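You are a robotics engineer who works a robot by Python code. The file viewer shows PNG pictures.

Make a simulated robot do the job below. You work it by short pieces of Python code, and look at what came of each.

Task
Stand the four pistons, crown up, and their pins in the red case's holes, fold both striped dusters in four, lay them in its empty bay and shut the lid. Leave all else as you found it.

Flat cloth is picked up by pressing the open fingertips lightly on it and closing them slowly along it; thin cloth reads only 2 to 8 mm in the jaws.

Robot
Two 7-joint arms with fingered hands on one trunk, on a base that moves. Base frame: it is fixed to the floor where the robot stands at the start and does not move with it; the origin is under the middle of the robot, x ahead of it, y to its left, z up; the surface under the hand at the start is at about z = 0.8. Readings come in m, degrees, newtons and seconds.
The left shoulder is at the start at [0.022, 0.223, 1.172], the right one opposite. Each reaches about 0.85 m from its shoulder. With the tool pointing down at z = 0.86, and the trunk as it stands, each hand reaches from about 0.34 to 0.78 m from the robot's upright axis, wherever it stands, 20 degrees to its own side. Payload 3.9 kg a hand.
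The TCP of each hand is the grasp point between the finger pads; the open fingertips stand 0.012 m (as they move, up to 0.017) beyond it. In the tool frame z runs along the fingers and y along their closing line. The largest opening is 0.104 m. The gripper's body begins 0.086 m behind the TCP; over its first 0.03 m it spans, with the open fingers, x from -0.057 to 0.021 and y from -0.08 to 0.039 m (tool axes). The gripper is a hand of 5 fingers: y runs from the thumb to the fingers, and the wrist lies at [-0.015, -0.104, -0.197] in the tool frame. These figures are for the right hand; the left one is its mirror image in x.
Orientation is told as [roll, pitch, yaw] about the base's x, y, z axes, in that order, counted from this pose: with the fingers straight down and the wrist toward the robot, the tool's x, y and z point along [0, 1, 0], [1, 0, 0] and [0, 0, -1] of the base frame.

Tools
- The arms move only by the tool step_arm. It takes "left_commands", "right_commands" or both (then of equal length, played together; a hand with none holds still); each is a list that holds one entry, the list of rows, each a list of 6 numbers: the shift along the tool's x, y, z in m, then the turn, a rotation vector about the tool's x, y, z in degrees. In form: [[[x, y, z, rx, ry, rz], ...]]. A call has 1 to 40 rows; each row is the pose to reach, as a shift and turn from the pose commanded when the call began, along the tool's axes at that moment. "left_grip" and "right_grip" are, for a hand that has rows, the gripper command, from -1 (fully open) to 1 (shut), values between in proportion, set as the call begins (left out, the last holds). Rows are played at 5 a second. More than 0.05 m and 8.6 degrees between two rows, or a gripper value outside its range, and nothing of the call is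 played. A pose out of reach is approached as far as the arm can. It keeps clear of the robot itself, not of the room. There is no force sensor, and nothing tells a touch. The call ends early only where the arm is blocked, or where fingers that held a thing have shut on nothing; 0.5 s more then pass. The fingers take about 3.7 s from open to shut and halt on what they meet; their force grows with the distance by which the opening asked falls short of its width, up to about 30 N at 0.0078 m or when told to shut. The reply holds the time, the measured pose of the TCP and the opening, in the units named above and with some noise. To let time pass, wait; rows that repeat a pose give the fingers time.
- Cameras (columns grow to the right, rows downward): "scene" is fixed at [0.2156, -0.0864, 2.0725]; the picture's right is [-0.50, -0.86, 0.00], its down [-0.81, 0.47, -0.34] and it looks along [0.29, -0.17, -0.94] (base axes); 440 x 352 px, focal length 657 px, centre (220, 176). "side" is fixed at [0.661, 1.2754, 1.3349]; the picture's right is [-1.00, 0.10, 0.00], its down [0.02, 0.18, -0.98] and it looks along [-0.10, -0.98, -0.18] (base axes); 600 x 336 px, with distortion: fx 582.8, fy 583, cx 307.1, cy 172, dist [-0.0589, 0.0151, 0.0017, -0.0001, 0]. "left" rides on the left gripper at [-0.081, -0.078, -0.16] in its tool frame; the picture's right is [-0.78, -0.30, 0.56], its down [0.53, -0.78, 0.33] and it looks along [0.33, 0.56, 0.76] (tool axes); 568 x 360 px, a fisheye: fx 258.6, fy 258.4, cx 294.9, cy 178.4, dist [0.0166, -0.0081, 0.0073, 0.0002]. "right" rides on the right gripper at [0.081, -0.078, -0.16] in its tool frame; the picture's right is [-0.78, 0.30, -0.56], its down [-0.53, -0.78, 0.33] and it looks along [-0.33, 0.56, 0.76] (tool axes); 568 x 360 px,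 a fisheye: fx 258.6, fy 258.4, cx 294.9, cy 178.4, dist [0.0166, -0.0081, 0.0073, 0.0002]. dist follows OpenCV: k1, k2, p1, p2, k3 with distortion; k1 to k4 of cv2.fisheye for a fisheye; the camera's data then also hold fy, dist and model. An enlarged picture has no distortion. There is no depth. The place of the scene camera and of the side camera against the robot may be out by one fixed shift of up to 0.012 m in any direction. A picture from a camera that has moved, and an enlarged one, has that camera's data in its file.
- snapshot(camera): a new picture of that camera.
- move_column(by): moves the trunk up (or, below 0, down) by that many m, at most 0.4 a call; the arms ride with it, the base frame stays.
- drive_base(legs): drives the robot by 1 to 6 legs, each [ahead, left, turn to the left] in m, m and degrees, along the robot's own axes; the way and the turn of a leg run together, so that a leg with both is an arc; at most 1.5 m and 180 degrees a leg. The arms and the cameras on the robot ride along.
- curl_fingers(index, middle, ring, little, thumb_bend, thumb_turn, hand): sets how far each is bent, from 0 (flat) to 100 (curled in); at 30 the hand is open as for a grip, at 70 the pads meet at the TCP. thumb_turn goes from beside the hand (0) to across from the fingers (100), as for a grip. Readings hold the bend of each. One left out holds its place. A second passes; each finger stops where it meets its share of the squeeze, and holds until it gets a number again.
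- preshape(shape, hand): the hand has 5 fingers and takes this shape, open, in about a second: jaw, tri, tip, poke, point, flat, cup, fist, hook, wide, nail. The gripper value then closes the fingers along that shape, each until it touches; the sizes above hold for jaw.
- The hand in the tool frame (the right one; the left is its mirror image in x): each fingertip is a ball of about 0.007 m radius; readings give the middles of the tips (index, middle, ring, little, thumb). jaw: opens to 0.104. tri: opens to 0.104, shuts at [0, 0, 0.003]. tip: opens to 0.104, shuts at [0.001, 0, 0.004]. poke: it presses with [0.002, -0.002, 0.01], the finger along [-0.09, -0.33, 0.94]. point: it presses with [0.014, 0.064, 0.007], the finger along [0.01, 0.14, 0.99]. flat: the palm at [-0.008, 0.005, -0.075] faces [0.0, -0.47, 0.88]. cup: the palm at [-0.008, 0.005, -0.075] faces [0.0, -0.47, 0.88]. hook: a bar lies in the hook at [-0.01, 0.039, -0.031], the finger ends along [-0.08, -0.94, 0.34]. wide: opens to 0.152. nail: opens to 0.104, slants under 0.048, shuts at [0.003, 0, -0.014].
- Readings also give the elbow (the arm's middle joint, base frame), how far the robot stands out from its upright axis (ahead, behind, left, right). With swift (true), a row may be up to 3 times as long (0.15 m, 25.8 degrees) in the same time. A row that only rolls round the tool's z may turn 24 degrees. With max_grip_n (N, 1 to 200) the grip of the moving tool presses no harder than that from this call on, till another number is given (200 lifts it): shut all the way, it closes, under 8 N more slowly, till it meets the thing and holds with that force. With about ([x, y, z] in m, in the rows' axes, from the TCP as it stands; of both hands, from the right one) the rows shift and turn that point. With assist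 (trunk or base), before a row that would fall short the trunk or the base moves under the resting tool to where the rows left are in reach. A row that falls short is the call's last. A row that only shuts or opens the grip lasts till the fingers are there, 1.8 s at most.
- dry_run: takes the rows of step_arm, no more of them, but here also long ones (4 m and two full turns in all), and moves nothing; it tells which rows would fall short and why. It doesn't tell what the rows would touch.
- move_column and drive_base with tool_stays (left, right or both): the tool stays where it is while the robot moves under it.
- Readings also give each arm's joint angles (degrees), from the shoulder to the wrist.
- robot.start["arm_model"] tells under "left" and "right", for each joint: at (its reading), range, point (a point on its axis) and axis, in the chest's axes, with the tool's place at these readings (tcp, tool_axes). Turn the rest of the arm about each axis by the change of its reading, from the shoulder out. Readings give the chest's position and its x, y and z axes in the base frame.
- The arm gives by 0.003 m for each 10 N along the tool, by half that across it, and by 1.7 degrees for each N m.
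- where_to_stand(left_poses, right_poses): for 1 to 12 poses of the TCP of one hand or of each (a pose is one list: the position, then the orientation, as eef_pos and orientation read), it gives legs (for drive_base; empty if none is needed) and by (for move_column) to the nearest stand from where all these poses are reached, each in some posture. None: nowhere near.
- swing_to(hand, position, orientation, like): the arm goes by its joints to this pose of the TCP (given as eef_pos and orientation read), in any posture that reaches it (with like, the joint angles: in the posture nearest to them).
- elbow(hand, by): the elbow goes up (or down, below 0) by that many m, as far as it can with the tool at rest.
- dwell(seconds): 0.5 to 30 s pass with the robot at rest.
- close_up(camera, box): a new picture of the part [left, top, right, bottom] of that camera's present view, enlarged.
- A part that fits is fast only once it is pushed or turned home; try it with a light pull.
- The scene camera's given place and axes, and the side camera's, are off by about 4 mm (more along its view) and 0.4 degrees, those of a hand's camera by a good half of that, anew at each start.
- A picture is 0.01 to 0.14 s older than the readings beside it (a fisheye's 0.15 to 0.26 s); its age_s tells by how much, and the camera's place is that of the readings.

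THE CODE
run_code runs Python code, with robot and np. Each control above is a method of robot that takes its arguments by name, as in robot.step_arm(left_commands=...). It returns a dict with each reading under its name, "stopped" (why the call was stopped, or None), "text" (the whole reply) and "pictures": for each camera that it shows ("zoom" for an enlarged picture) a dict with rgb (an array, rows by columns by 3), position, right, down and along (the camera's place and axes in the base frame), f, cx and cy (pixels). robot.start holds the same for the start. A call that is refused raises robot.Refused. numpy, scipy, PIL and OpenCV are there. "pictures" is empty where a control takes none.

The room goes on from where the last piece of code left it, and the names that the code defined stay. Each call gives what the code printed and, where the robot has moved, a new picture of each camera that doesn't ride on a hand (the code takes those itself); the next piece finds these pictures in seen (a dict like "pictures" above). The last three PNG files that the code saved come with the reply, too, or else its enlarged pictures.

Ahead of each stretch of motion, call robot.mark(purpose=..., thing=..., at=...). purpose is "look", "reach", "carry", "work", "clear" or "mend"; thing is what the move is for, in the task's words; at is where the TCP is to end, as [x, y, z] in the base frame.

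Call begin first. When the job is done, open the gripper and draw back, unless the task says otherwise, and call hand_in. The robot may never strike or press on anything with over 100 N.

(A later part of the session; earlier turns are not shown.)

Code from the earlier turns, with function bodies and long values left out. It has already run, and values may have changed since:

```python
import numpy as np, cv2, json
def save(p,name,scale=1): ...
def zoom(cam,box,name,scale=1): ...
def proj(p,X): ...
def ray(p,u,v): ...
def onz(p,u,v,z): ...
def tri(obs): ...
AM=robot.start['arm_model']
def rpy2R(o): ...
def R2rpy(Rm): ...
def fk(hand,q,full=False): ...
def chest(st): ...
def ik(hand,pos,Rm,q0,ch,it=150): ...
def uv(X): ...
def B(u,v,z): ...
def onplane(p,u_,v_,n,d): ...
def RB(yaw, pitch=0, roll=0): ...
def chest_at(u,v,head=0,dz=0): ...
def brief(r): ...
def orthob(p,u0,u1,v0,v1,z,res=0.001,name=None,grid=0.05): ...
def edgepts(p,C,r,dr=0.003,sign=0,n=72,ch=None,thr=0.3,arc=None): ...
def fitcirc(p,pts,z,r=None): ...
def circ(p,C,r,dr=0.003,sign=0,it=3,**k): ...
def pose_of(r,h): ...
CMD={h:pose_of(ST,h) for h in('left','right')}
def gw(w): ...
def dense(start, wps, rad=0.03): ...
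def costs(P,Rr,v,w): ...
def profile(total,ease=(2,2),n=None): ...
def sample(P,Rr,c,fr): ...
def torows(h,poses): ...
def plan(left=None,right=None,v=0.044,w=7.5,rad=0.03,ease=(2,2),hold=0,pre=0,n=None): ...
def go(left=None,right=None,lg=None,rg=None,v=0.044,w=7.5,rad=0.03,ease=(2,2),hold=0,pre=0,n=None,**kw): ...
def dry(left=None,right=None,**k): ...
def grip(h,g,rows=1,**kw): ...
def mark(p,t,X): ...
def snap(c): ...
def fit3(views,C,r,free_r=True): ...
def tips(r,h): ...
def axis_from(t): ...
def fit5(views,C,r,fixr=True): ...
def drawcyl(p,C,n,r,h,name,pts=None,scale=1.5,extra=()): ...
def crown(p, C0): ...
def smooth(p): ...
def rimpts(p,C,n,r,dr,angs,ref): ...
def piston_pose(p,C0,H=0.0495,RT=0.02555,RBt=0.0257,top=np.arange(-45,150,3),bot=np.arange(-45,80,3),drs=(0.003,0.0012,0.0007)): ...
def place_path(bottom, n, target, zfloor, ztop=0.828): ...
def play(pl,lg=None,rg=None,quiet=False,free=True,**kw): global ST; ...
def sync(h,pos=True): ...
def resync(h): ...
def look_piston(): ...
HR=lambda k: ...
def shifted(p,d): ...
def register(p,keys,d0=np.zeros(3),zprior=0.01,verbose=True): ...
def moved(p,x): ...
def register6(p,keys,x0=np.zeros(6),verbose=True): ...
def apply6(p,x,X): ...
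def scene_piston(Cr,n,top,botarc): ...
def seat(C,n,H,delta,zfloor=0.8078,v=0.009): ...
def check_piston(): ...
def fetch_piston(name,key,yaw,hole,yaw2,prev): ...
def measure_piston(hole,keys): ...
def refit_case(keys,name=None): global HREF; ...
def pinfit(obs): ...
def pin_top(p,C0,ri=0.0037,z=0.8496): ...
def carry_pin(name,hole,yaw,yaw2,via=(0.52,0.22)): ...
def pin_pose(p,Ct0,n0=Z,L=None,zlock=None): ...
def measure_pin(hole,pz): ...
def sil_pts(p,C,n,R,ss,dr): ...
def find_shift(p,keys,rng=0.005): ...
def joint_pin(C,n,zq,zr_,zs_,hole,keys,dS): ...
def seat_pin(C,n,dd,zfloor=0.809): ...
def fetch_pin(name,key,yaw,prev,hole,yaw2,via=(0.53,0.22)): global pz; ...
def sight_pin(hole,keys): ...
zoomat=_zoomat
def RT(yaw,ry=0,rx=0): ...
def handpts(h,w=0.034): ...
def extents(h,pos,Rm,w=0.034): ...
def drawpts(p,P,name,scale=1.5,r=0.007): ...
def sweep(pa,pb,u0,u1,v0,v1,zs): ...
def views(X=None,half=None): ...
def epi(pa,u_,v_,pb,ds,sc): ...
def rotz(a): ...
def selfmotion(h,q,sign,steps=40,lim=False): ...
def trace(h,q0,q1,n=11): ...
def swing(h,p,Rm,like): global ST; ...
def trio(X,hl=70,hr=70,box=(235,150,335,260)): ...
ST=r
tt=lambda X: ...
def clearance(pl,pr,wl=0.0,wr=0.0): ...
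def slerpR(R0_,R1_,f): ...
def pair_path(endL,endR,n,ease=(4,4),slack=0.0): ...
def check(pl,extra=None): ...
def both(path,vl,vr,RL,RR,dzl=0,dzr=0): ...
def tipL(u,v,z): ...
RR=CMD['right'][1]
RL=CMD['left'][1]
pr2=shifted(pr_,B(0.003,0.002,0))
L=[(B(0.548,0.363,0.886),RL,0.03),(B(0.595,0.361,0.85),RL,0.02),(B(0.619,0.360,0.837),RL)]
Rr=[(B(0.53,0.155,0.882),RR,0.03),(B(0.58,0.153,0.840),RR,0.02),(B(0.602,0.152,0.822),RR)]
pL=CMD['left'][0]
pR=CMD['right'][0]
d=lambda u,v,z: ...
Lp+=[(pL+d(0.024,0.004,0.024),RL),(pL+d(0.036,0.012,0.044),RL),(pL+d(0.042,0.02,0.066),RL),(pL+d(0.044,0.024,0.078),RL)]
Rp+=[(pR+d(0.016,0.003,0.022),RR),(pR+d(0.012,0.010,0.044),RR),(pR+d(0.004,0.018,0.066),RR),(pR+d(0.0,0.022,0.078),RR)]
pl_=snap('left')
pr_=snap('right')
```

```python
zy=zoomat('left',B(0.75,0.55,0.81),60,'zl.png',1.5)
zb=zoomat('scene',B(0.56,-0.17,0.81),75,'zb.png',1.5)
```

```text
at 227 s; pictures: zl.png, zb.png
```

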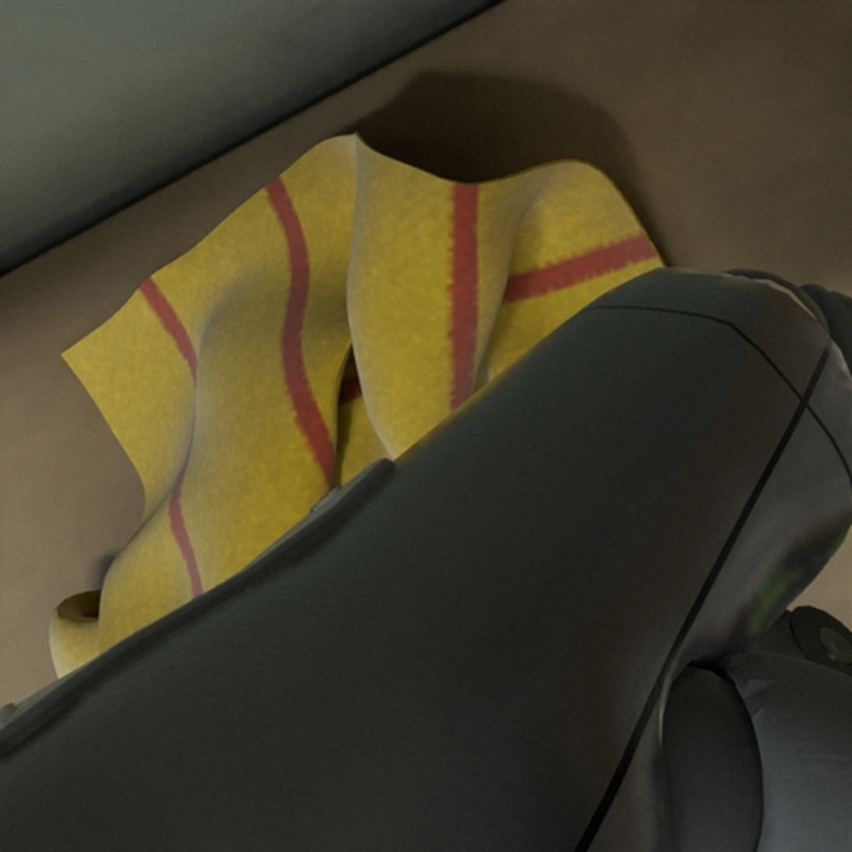

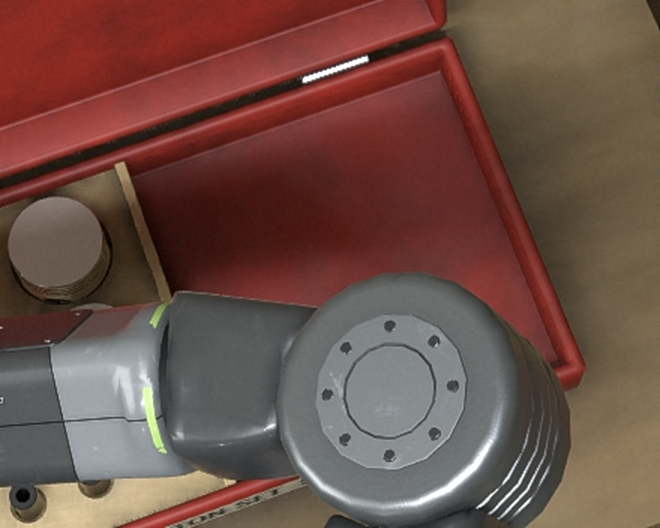

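```python
def armtrace(h,poses,q0=None,w=0.02,pr=True):
    q=np.array(ST[h+'_joint angles'] if q0 is None else q0,float); ch=chest(ST); last=CMD[h]
    for p,R in poses:
        for f in np.linspace(0.2,1,5):
            q,e,el=ik(h,last[0]+(p-last[0])*f,slerpR(last[1],R,f),q,ch)
        last=(p,R)
        lo,hi=extents(h,p,R,w)
        if pr: print(uv(p).round(3),'e',round(e,4),'q',np.round(q).astype(int).tolist(),'elb',uv(el).round(2),'hand',lo,hi)
    return q
print(np.array(AM['right']['range']).tolist()); print(np.array(AM['left']['range']).tolist())
print('A: yaw 90, drag to the left')
armtrace('right',[(B(0.57,0.263,0.86),RT(88)),(B(0.57,0.263,0.814),RT(88)),(B(0.57,0.25,1.0),RT(88)),(B(0.563,-0.05,1.0),RT(90,0,10)),(B(0.563,-0.245,0.95),RT(90,0,20)),(B(0.563,-0.22,0.905),RT(90,0,20)),(B(0.563,-0.14,0.83),RT(90,0,20))])
print('B: yaw 0, drag to the front')
armtrace('right',[(B(0.57,0.263,0.86),RT(88)),(B(0.57,0.25,1.0),RT(88)),(B(0.58,0.0,1.0),RT(40,0,0)),(B(0.635,-0.17,0.93),RT(0,0,-15)),(B(0.53,-0.17,0.83),RT(0,0,-15))])
```

```text
[[-66.0, 170.0], [-23.0, 147.0], [-147.0, 147.0], [2.0, 144.0], [-164.0, 164.0], [-115.0, 115.0], [-172.0, 172.0]]
[[-66.0, 170.0], [-23.0, 147.0], [-147.0, 147.0], [2.0, 144.0], [-164.0, 164.0], [-115.0, 115.0], [-172.0, 172.0]]
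A: yaw 90, drag to the left
[0.57  0.263 0.86 ] e 0.0 q [89, 25, -106, 87, 112, -41, -39] elb [ 0.43 -0.09  1.15] hand [0.464 0.109 0.849] [0.631 0.305 1.107]
[0.57  0.263 0.814] e 0.0001 q [84, 24, -107, 83, 111, -38, -43] elb [ 0.43 -0.08  1.12] hand [0.464 0.109 0.803] [0.631 0.305 1.061]
[0.57 0.25 1.  ] e 0.0 q [103, 29, -100, 91, 119, -53, -35] elb [ 0.42 -0.11  1.22] hand [0.464 0.096 0.989] [0.631 0.292 1.247]
[ 0.563 -0.05   1.   ] e 0.0 q [106, 61, -102, 89, 121, -78, -65] elb [ 0.3  -0.24  1.21] hand [ 0.46  -0.168  0.986] [0.628 0.004 1.262]
[ 0.563 -0.245  0.95 ] e 0.0 q [102, 66, -106, 67, 113, -86, -91] elb [ 0.28 -0.26  1.19] hand [ 0.46  -0.325  0.933] [ 0.628 -0.178  1.221]
[ 0.563 -0.22   0.905] e 0.0001 q [98, 66, -107, 71, 113, -78, -89] elb [ 0.28 -0.25  1.18] hand [ 0.46  -0.3    0.888] [ 0.628 -0.153  1.176]
[ 0.563 -0.14   0.83 ] e 0.0 q [90, 61, -109, 79, 111, -65, -79] elb [ 0.3  -0.24  1.16] hand [ 0.46  -0.22   0.813] [ 0.628 -0.073  1.101]
B: yaw 0, drag to the front
[0.57  0.263 0.86 ] e 0.0 q [89, 25, -106, 87, 112, -41, -39] elb [ 0.43 -0.09  1.15] hand [0.464 0.109 0.849] [0.631 0.305 1.107]
[0.57 0.25 1.  ] e 0.0 q [103, 29, -100, 91, 119, -53, -35] elb [ 0.42 -0.11  1.22] hand [0.464 0.096 0.989] [0.631 0.292 1.247]
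[0.58 0.   1.  ] e 0.0 q [116, 66, -115, 108, 98, -47, 0] elb [ 0.27 -0.26  1.22] hand [ 0.446 -0.128  0.989] [0.641 0.039 1.247]
[ 0.635 -0.17   0.93 ] e 0.0 q [106, 78, -120, 102, 49, -30, 51] elb [ 0.21 -0.28  1.18] hand [ 0.434 -0.235  0.917] [ 0.667 -0.067  1.143]
[ 0.53 -0.17  0.83] e 0.0001 q [90, 89, -124, 114, 6, -25, 86] elb [ 0.15 -0.29  1.16] hand [ 0.329 -0.235  0.817] [ 0.562 -0.067  1.043]
at 227 s; pictures: none, as the robot has not moved
```

```python
RP=RT(88.3,0,0); RY=RT(45,0,0)
pl=plan(left=[(B(0.735,0.478,0.90),RY)],right=[(B(0.575,0.25,0.875),RT(70,0,0),0.03),(B(0.570,0.263,0.835),RP)],v=0.04,w=8,ease=(1,2))
check(pl); print(len(pl['right']))
armtrace('left',[(B(0.735,0.478,0.90),RY),(B(0.765,0.513,0.812),RY)],w=0.045)
```

```text
min clearance 0.155
every row is in reach
10
[0.735 0.478 0.9  ] e 0.0001 q [98, 24, -115, 71, -116, 74, -79] elb [0.43 0.6  1.19] hand [0.601 0.344 0.889] [0.783 0.541 1.147]
[0.765 0.513 0.812] e 0.0 q [87, 20, -116, 53, -118, 62, -84] elb [0.44 0.58 1.13] hand [0.631 0.379 0.801] [0.813 0.576 1.059]
at 227 s; pictures: scene, side
```

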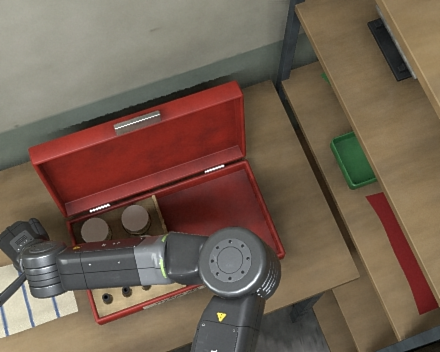

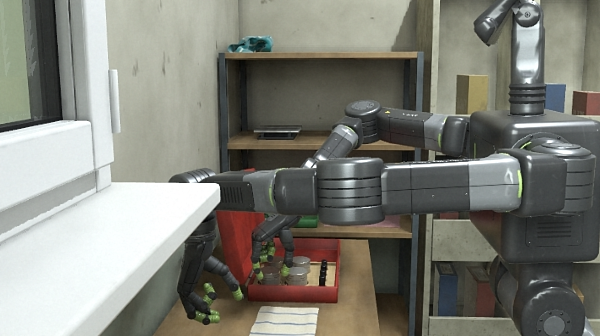

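```python
mark('reach','white duster: middle stripe, for the second fold',B(0.570,0.263,0.814))
ST=robot.preshape(shape='tri',hand='right')
play(pl,rg=gw(0.058),lg=gw(0.046))
pl_=snap('left'); pr_=snap('right'); save(pl_,'l.png',2); save(pr_,'r.png',2)
orthob(shifted(pr_,B(0.003,0.002,0)),0.45,0.72,0.08,0.44,0.808,0.0005,'or.png',0.05)
p,R=pose_of(ST,'right'); T=np.array(ST['right_fingertips'])
for t in T[[0,1,4]]: print(t,uv(p+R@t).round(4))
```

```text
left 10 rows -> [0.7351 0.4779 0.9001] err mm [ 0.1 -0.1  0.1] deg [-0.1  0.   0. ] w 0.0444 q [98, 24, -116, 71, -116, 73, -79]
right 10 rows -> [0.57   0.2636 0.8351] err mm [-0.   0.6  0.1] deg [0.  0.2 0.2] w 0.058 q [86, 24, -106, 84, 111, -40, -42]
[0.0094 0.036  0.0034] [0.5615 0.2998 0.8317]
[-0.009   0.0368  0.0039] [0.5799 0.3002 0.8312]
[-0.0002 -0.0372  0.003 ] [0.5692 0.2264 0.8321]
at 231 s; pictures: scene, side, l.png, r.png, or.png
```

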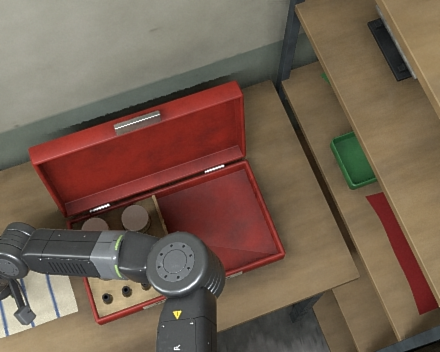

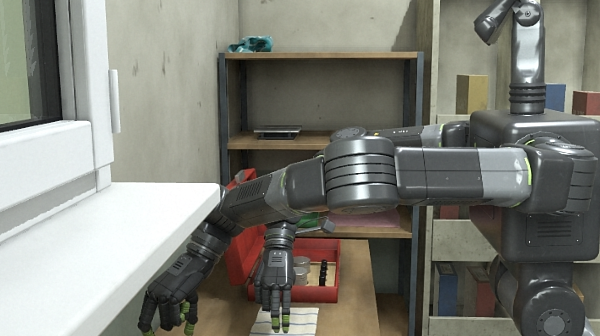

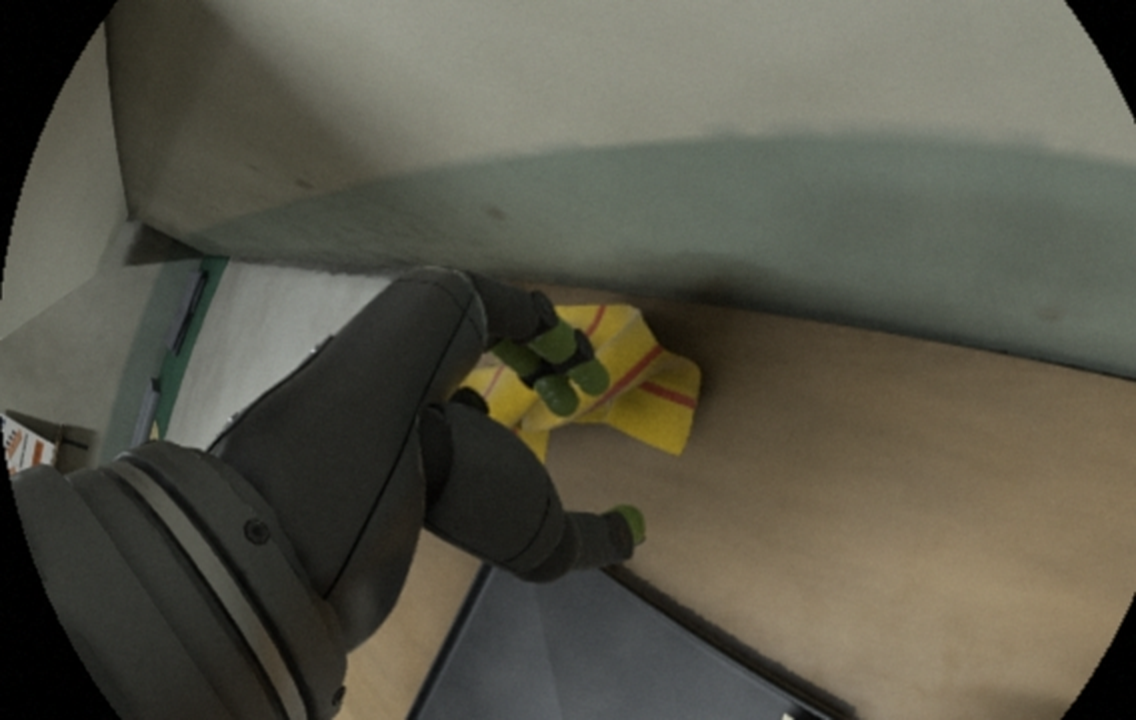

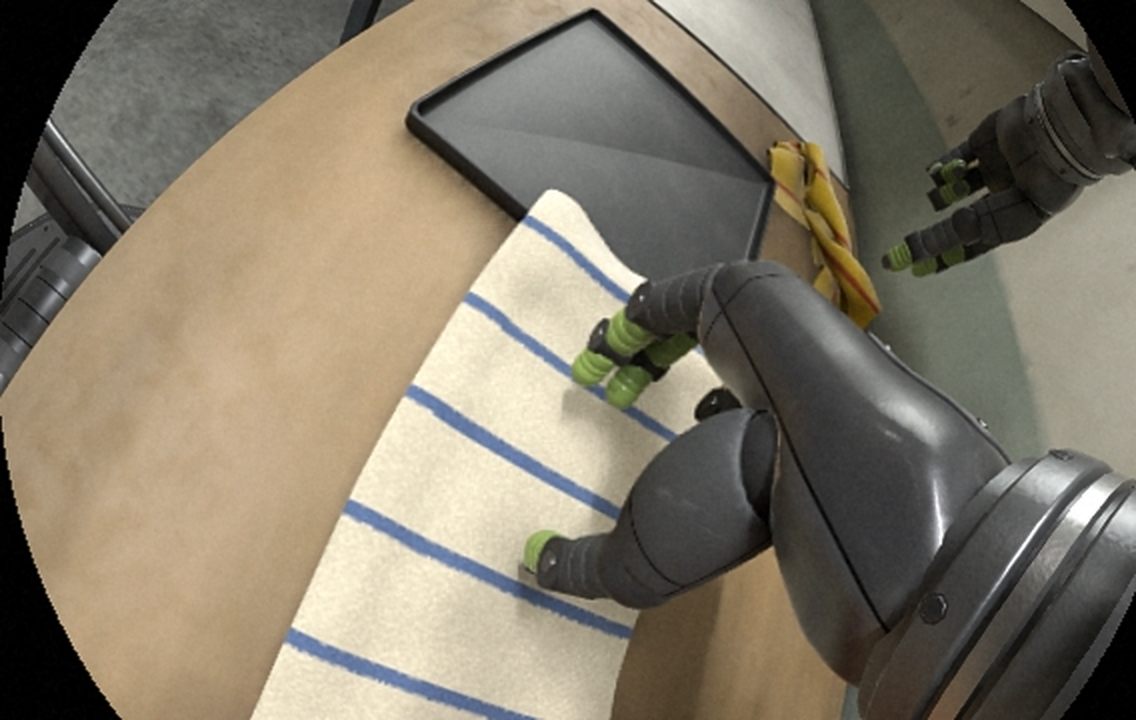

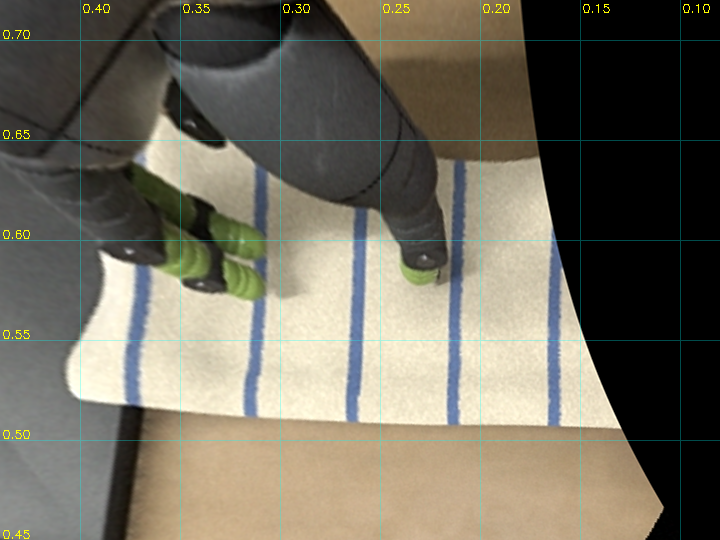

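```python
sync('right')
pp=B(0.570,0.2625,0.813)
play({'right':[(B(0.570,0.2628,0.826),RP),(B(0.570,0.2625,0.818),RP),(B(0.570,0.2625,0.8145),RP),(pp,RP)]},free=False)
p,R=pose_of(ST,'right'); T=np.array(ST['right_fingertips'])
for t in T[[0,1,4]]: print(t,uv(p+R@t).round(4))
print(ST['right_bend'])
z2=zoomat('right',B(0.57,0.263,0.81),80,'zr.png',1.5)
z3=zoomat('side',B(0.57,0.26,0.83),45,'zs.png',1.5)
```

```text
right 4 rows -> [0.5703 0.2621 0.8135] err mm [ 0.3 -0.4  0.5] deg [0.  0.1 0.2] w 0.058 q [83, 24, -106, 82, 110, -39, -44]
[0.0094 0.036  0.0034] [0.5619 0.2984 0.8101]
[-0.009   0.0368  0.0039] [0.5803 0.2987 0.8096]
[-0.0002 -0.0372  0.003 ] [0.5695 0.2249 0.8105]
[48.0, 47.0, 95.0, 96.0, 48.0, 100.0]
at 232 s; pictures: scene, side, zr.png, zs.png
```

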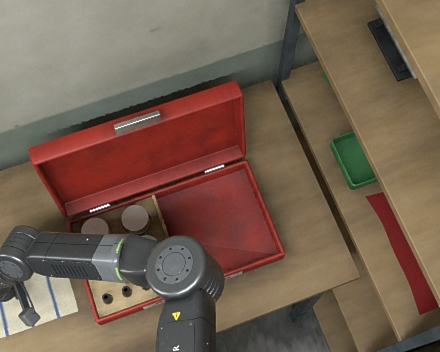

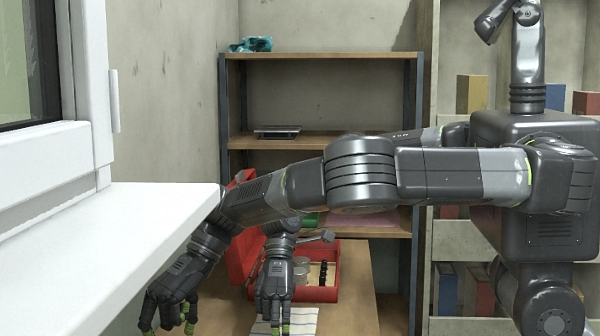

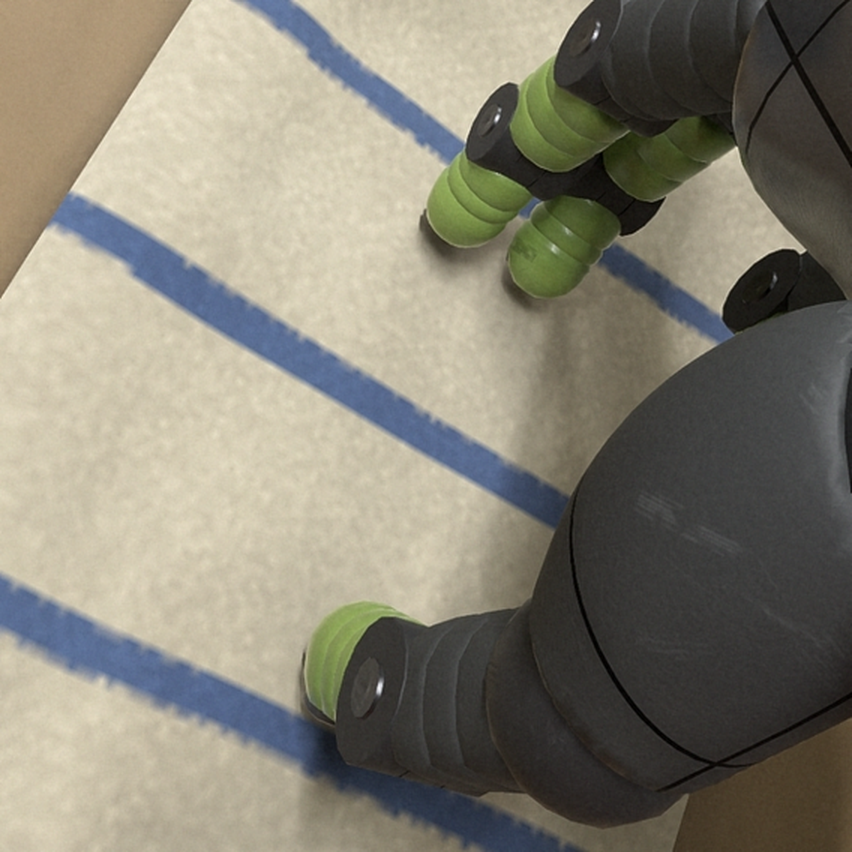

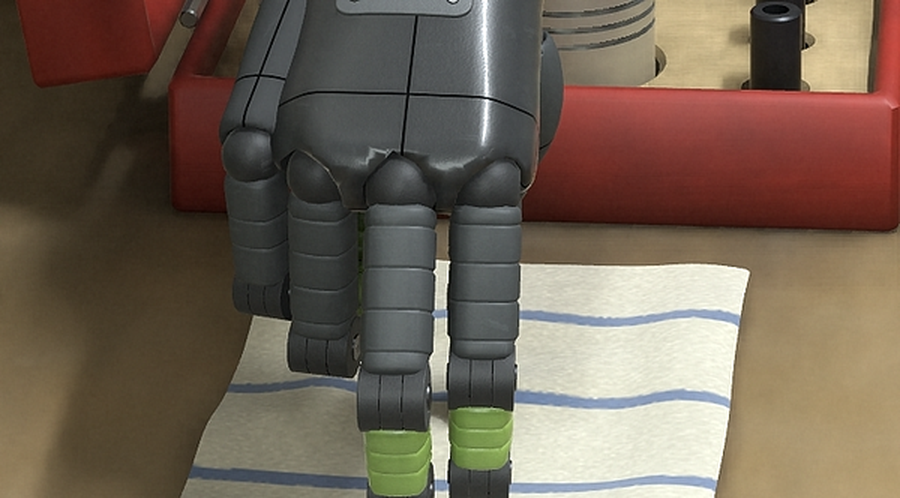

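```python
RP2=RT(88.3,0,-0.6)
play({'right':[(B(0.570,0.2625,0.8112),RP2)]},free=False)
p,R=pose_of(ST,'right'); T=np.array(ST['right_fingertips'])
for t in T[[0,1,4]]: print(t,uv(p+R@t).round(4))
```

```text
right 1 rows -> [0.5706 0.263  0.8122] err mm [0.6 0.5 1. ] deg [-0.2  0.   0.2] w 0.0581 q [83, 24, -106, 82, 110, -39, -44]
[0.0094 0.036  0.0034] [0.5621 0.2992 0.8091]
[-0.009   0.0368  0.0039] [0.5805 0.2996 0.8086]
[-0.0002 -0.0372  0.003 ] [0.5698 0.2258 0.8089]
at 233 s; pictures: scene, side
```

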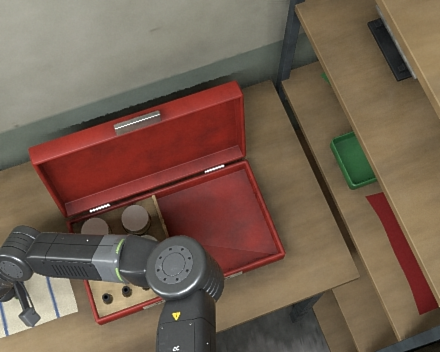

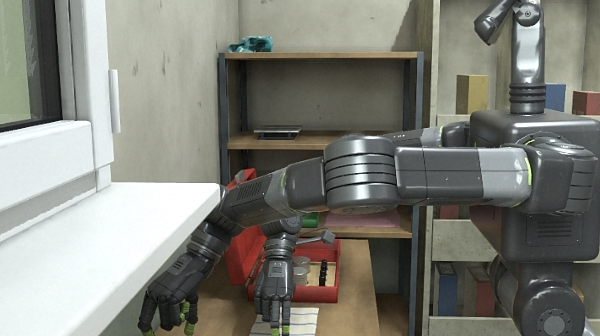

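```python
mark('work','fold the white duster in four',B(0.570,0.2625,0.812))
play({'right':[(B(0.570,0.2625,0.810),RP2)]*12},rg=1,max_grip_n=20,free=False)
p,R=pose_of(ST,'right'); T=np.array(ST['right_fingertips'])
for t in T[[0,1,4]]: print(t,uv(p+R@t).round(4))
pr_=snap('right'); save(pr_,'r.png',2)
z2=zoomat('right',B(0.55,0.263,0.82),80,'zr.png',1.5)
z3=zoomat('side',B(0.57,0.24,0.83),50,'zs.png',1.5)
```

```text
right 12 rows -> [0.5707 0.263  0.8128] err mm [0.7 0.5 2.8] deg [-0.1 -0.1  0.2] w 0.0 q [83, 24, -106, 82, 110, -39, -44]
[0.0065 0.0018 0.0036] [0.5642 0.265  0.8092]
[-0.0088  0.002   0.0032] [0.5795 0.2648 0.8096]
[-0.0007 -0.0109  0.0033] [0.5711 0.2521 0.8094]
at 236 s; pictures: scene, side, r.png, zr.png, zs.png
```

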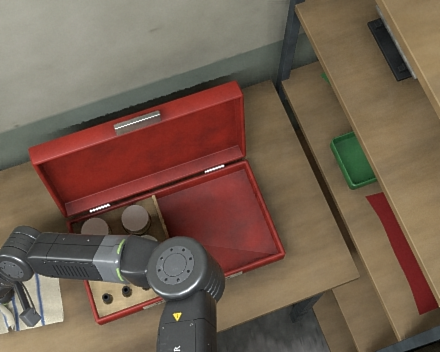

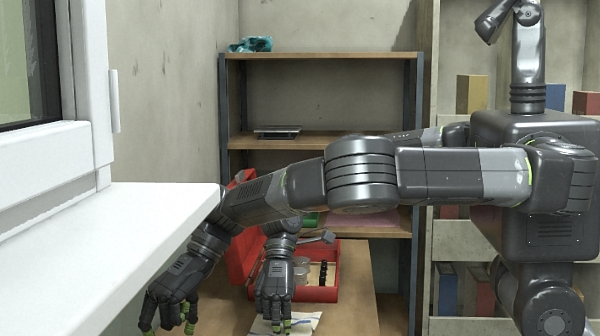

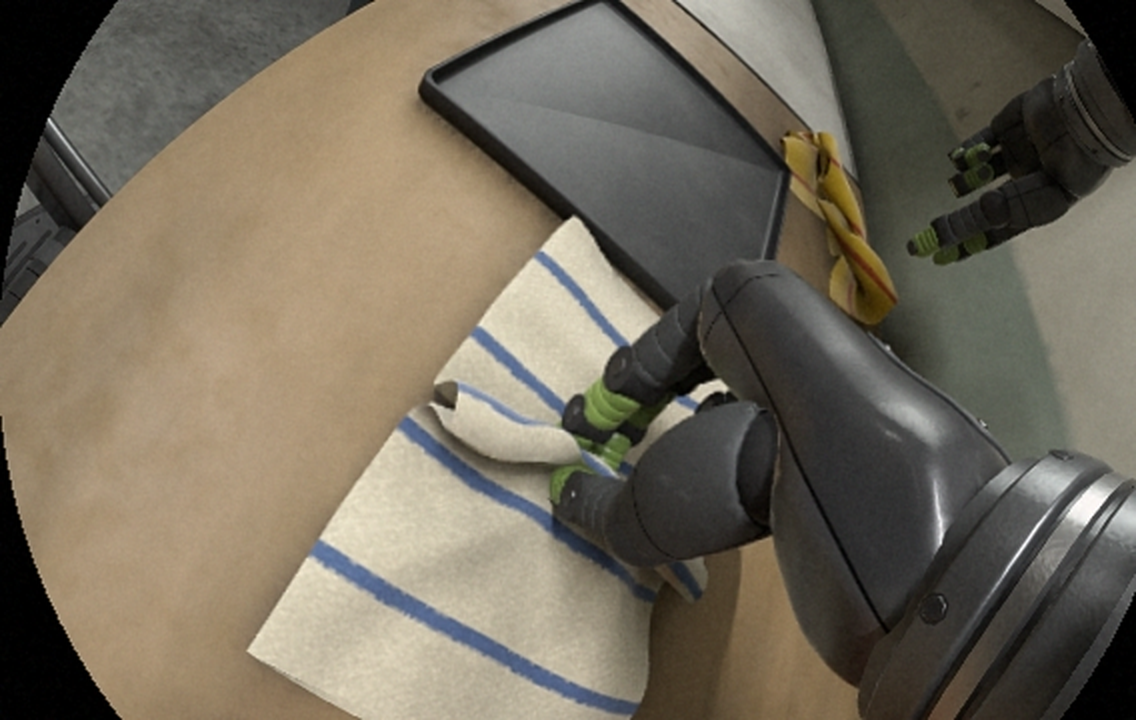

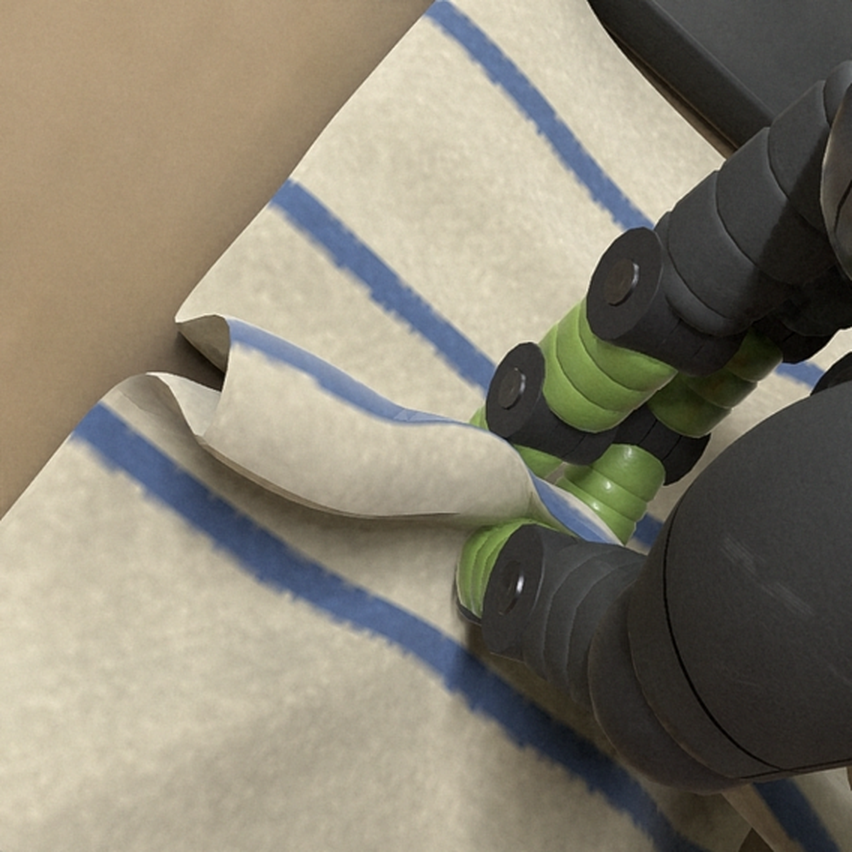

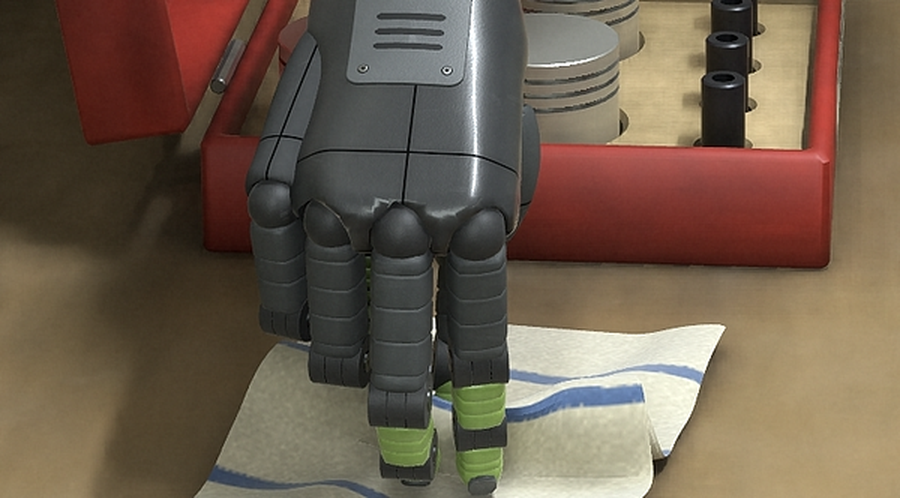

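```python
go(right=[(B(0.570,0.260,0.865),RP2)],v=0.014,ease=(2,1),free=False)
pr_=snap('right'); save(pr_,'r.png',2)
z3=zoomat('side',B(0.57,0.24,0.85),50,'zs.png',1.5)
pl_=snap('left'); save(pl_,'l.png',2)
```

```text
right 6 rows -> [0.5704 0.2596 0.8655] err mm [ 0.4 -0.4  0.5] deg [-0.2  0.   0.2] w 0.0 q [89, 26, -105, 87, 112, -42, -40]
at 239 s; pictures: scene, side, r.png, zs.png, l.png
```

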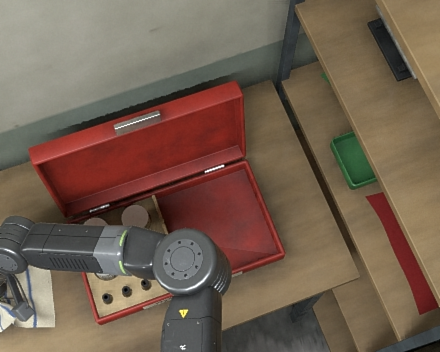

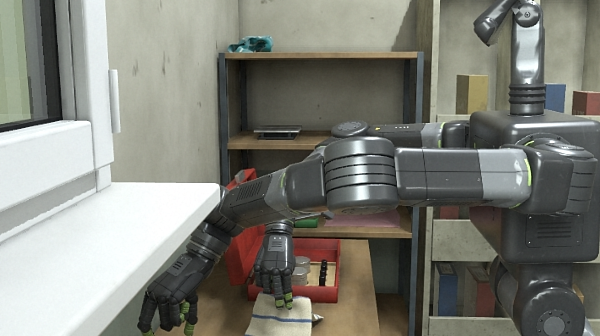

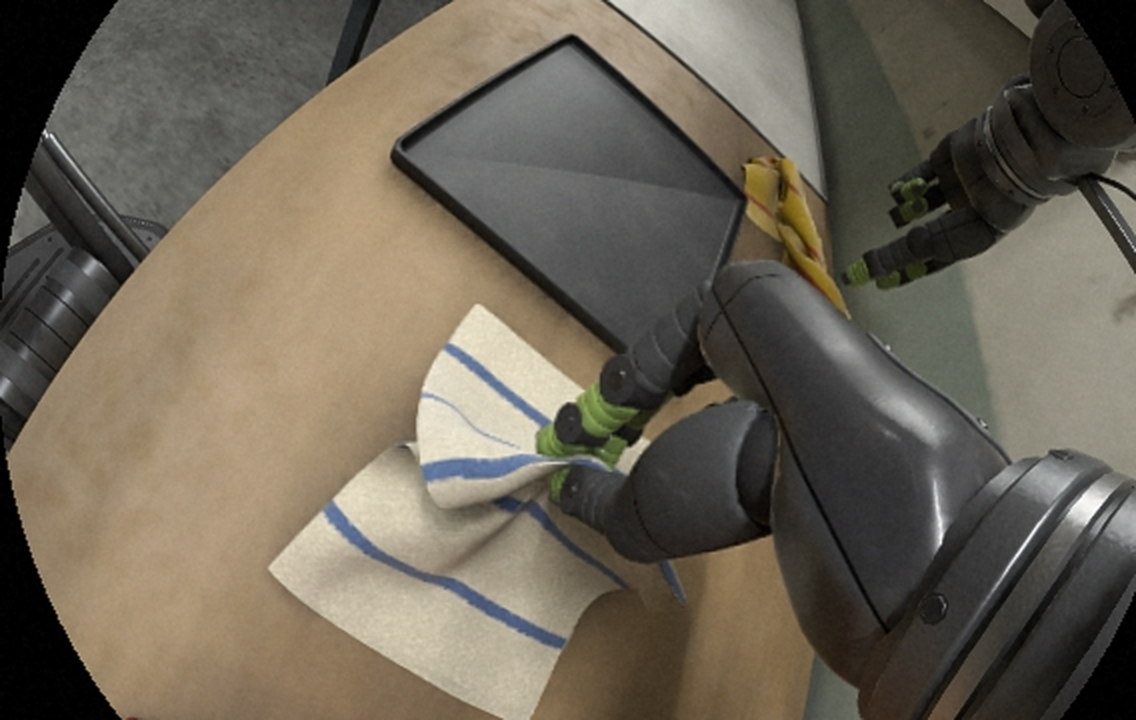

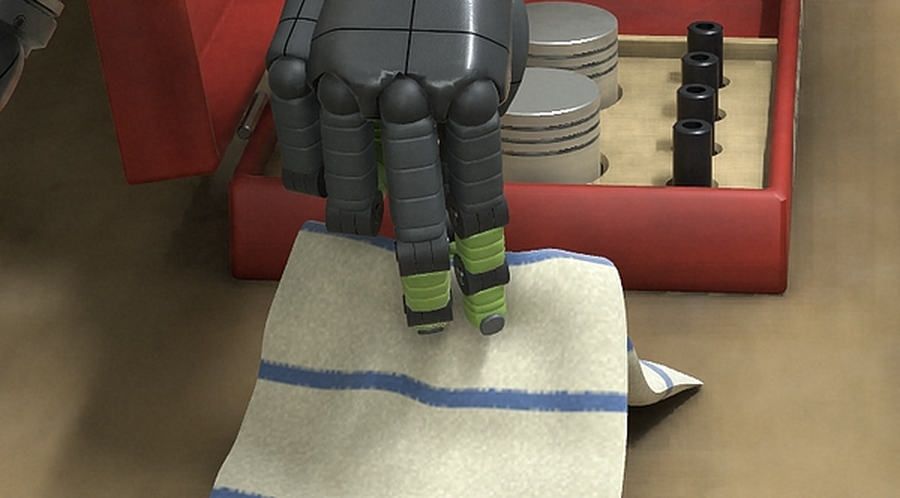

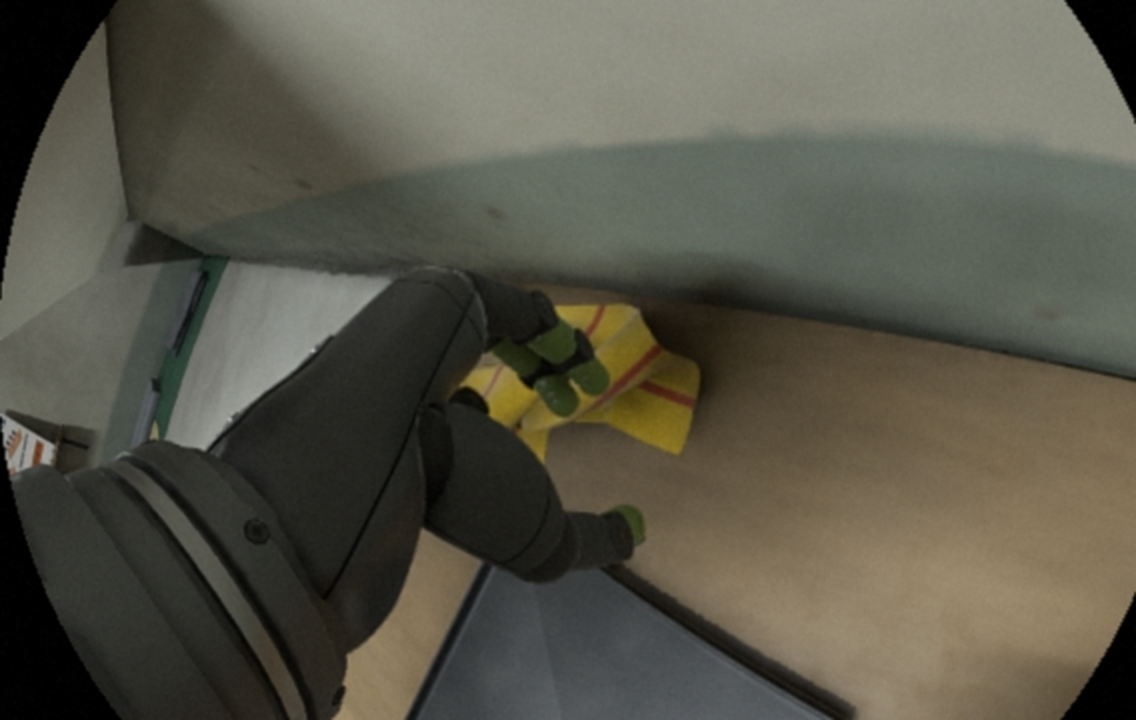

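```python
mark('carry','white duster',B(0.563,-0.14,0.83))
go(right=[(B(0.570,0.258,0.95),RP2,0.04),(B(0.567,0.20,1.0),RT(90,0,0))],v=0.024,ease=(1,3),free=False)
pr_=snap('right'); save(pr_,'r.png',2)
z3=zoomat('side',B(0.57,0.2,0.95),60,'zs.png',1.5)
z4=zoomat('scene',B(0.57,0.2,0.95),60,'zb.png',1.5)
```

```text
right 9 rows -> [0.5669 0.2002 1.0006] err mm [-0.1  0.2  0.6] deg [0.1 0.1 0.1] w 0.0 q [101, 37, -98, 93, 121, -57, -42]
at 242 s; pictures: scene, side, r.png, zs.png, zb.png
```

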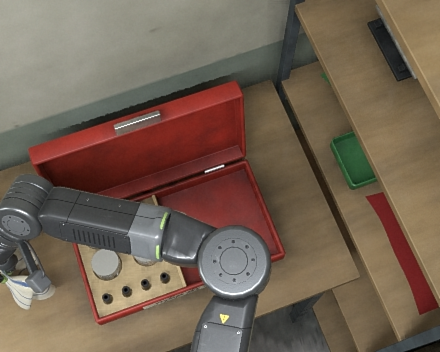

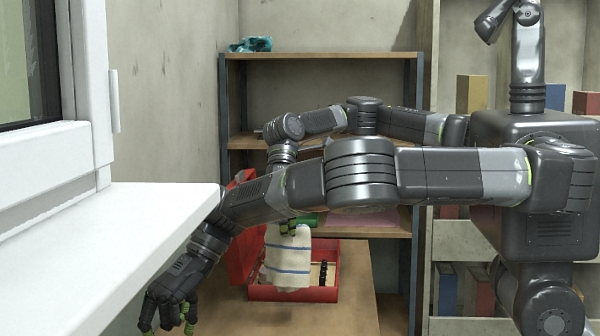

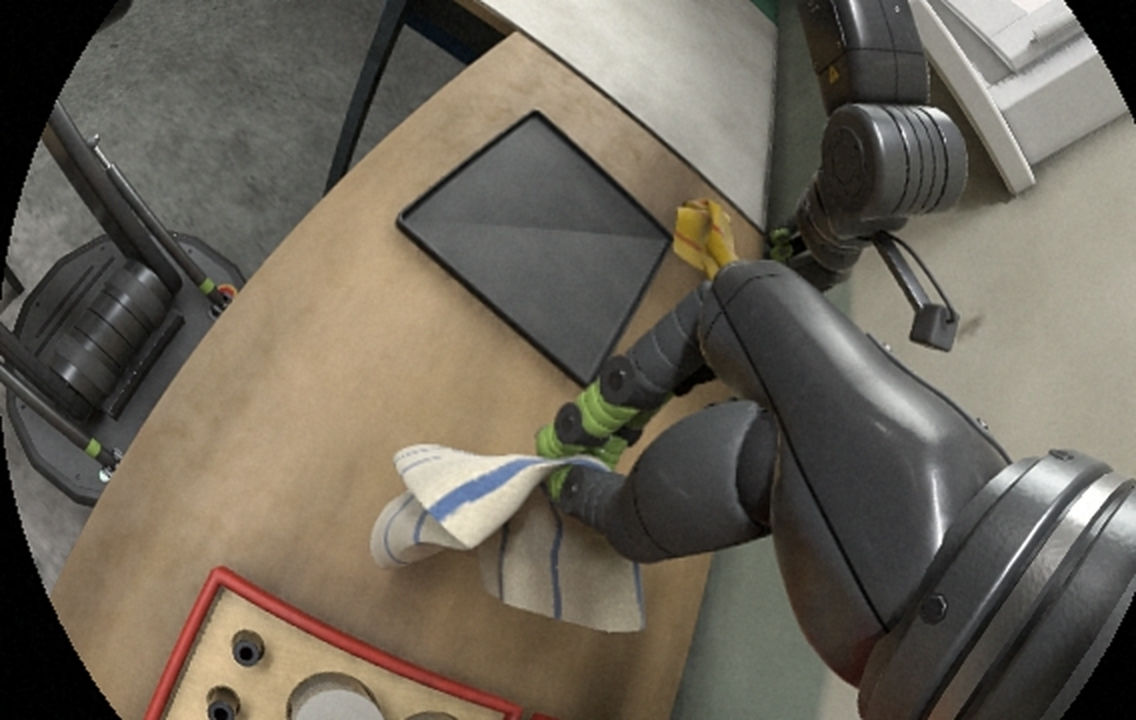

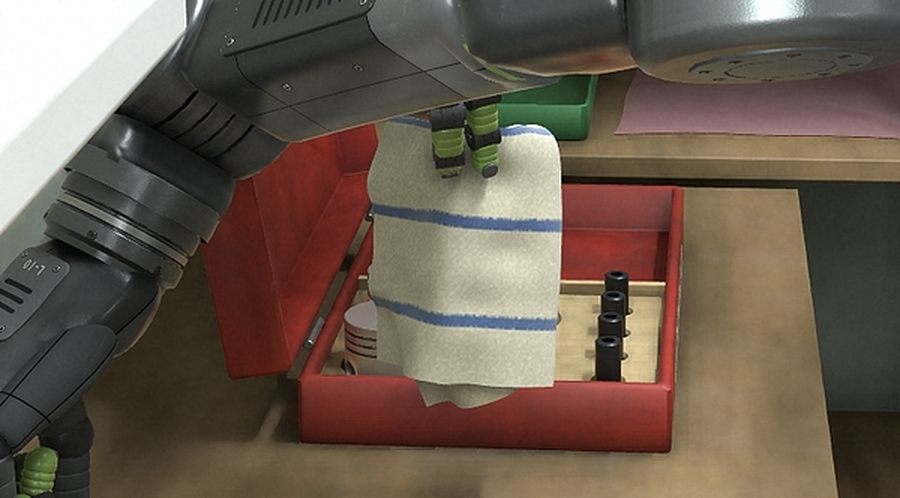

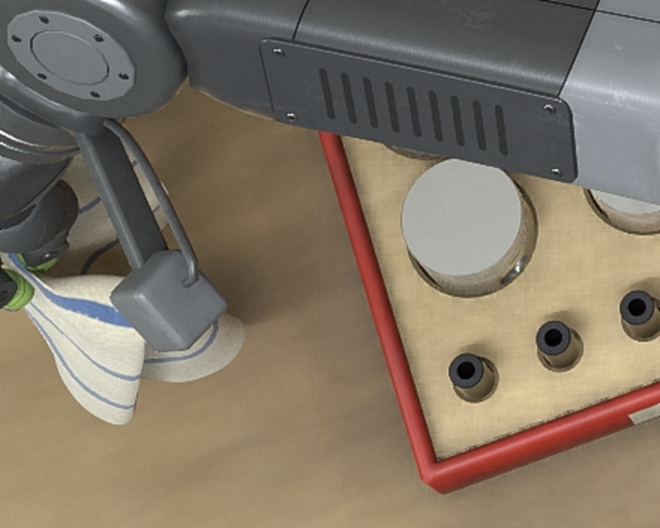

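```python
z2=zoom('right',[175,200,335,330],'zr.png',1.8)
z3=zoomat('side',B(0.57,0.2,0.94),42,'zs.png',1.8)
z4=zoomat('scene',B(0.57,0.19,0.94),45,'zb.png',1.8)
print(z2['rgb'].shape,z3['rgb'].shape,z4['rgb'].shape)
```

```text
(568, 568, 3) (332, 600, 3) (352, 440, 3)
at 242 s; pictures: zr.png, zs.png, zb.png
```

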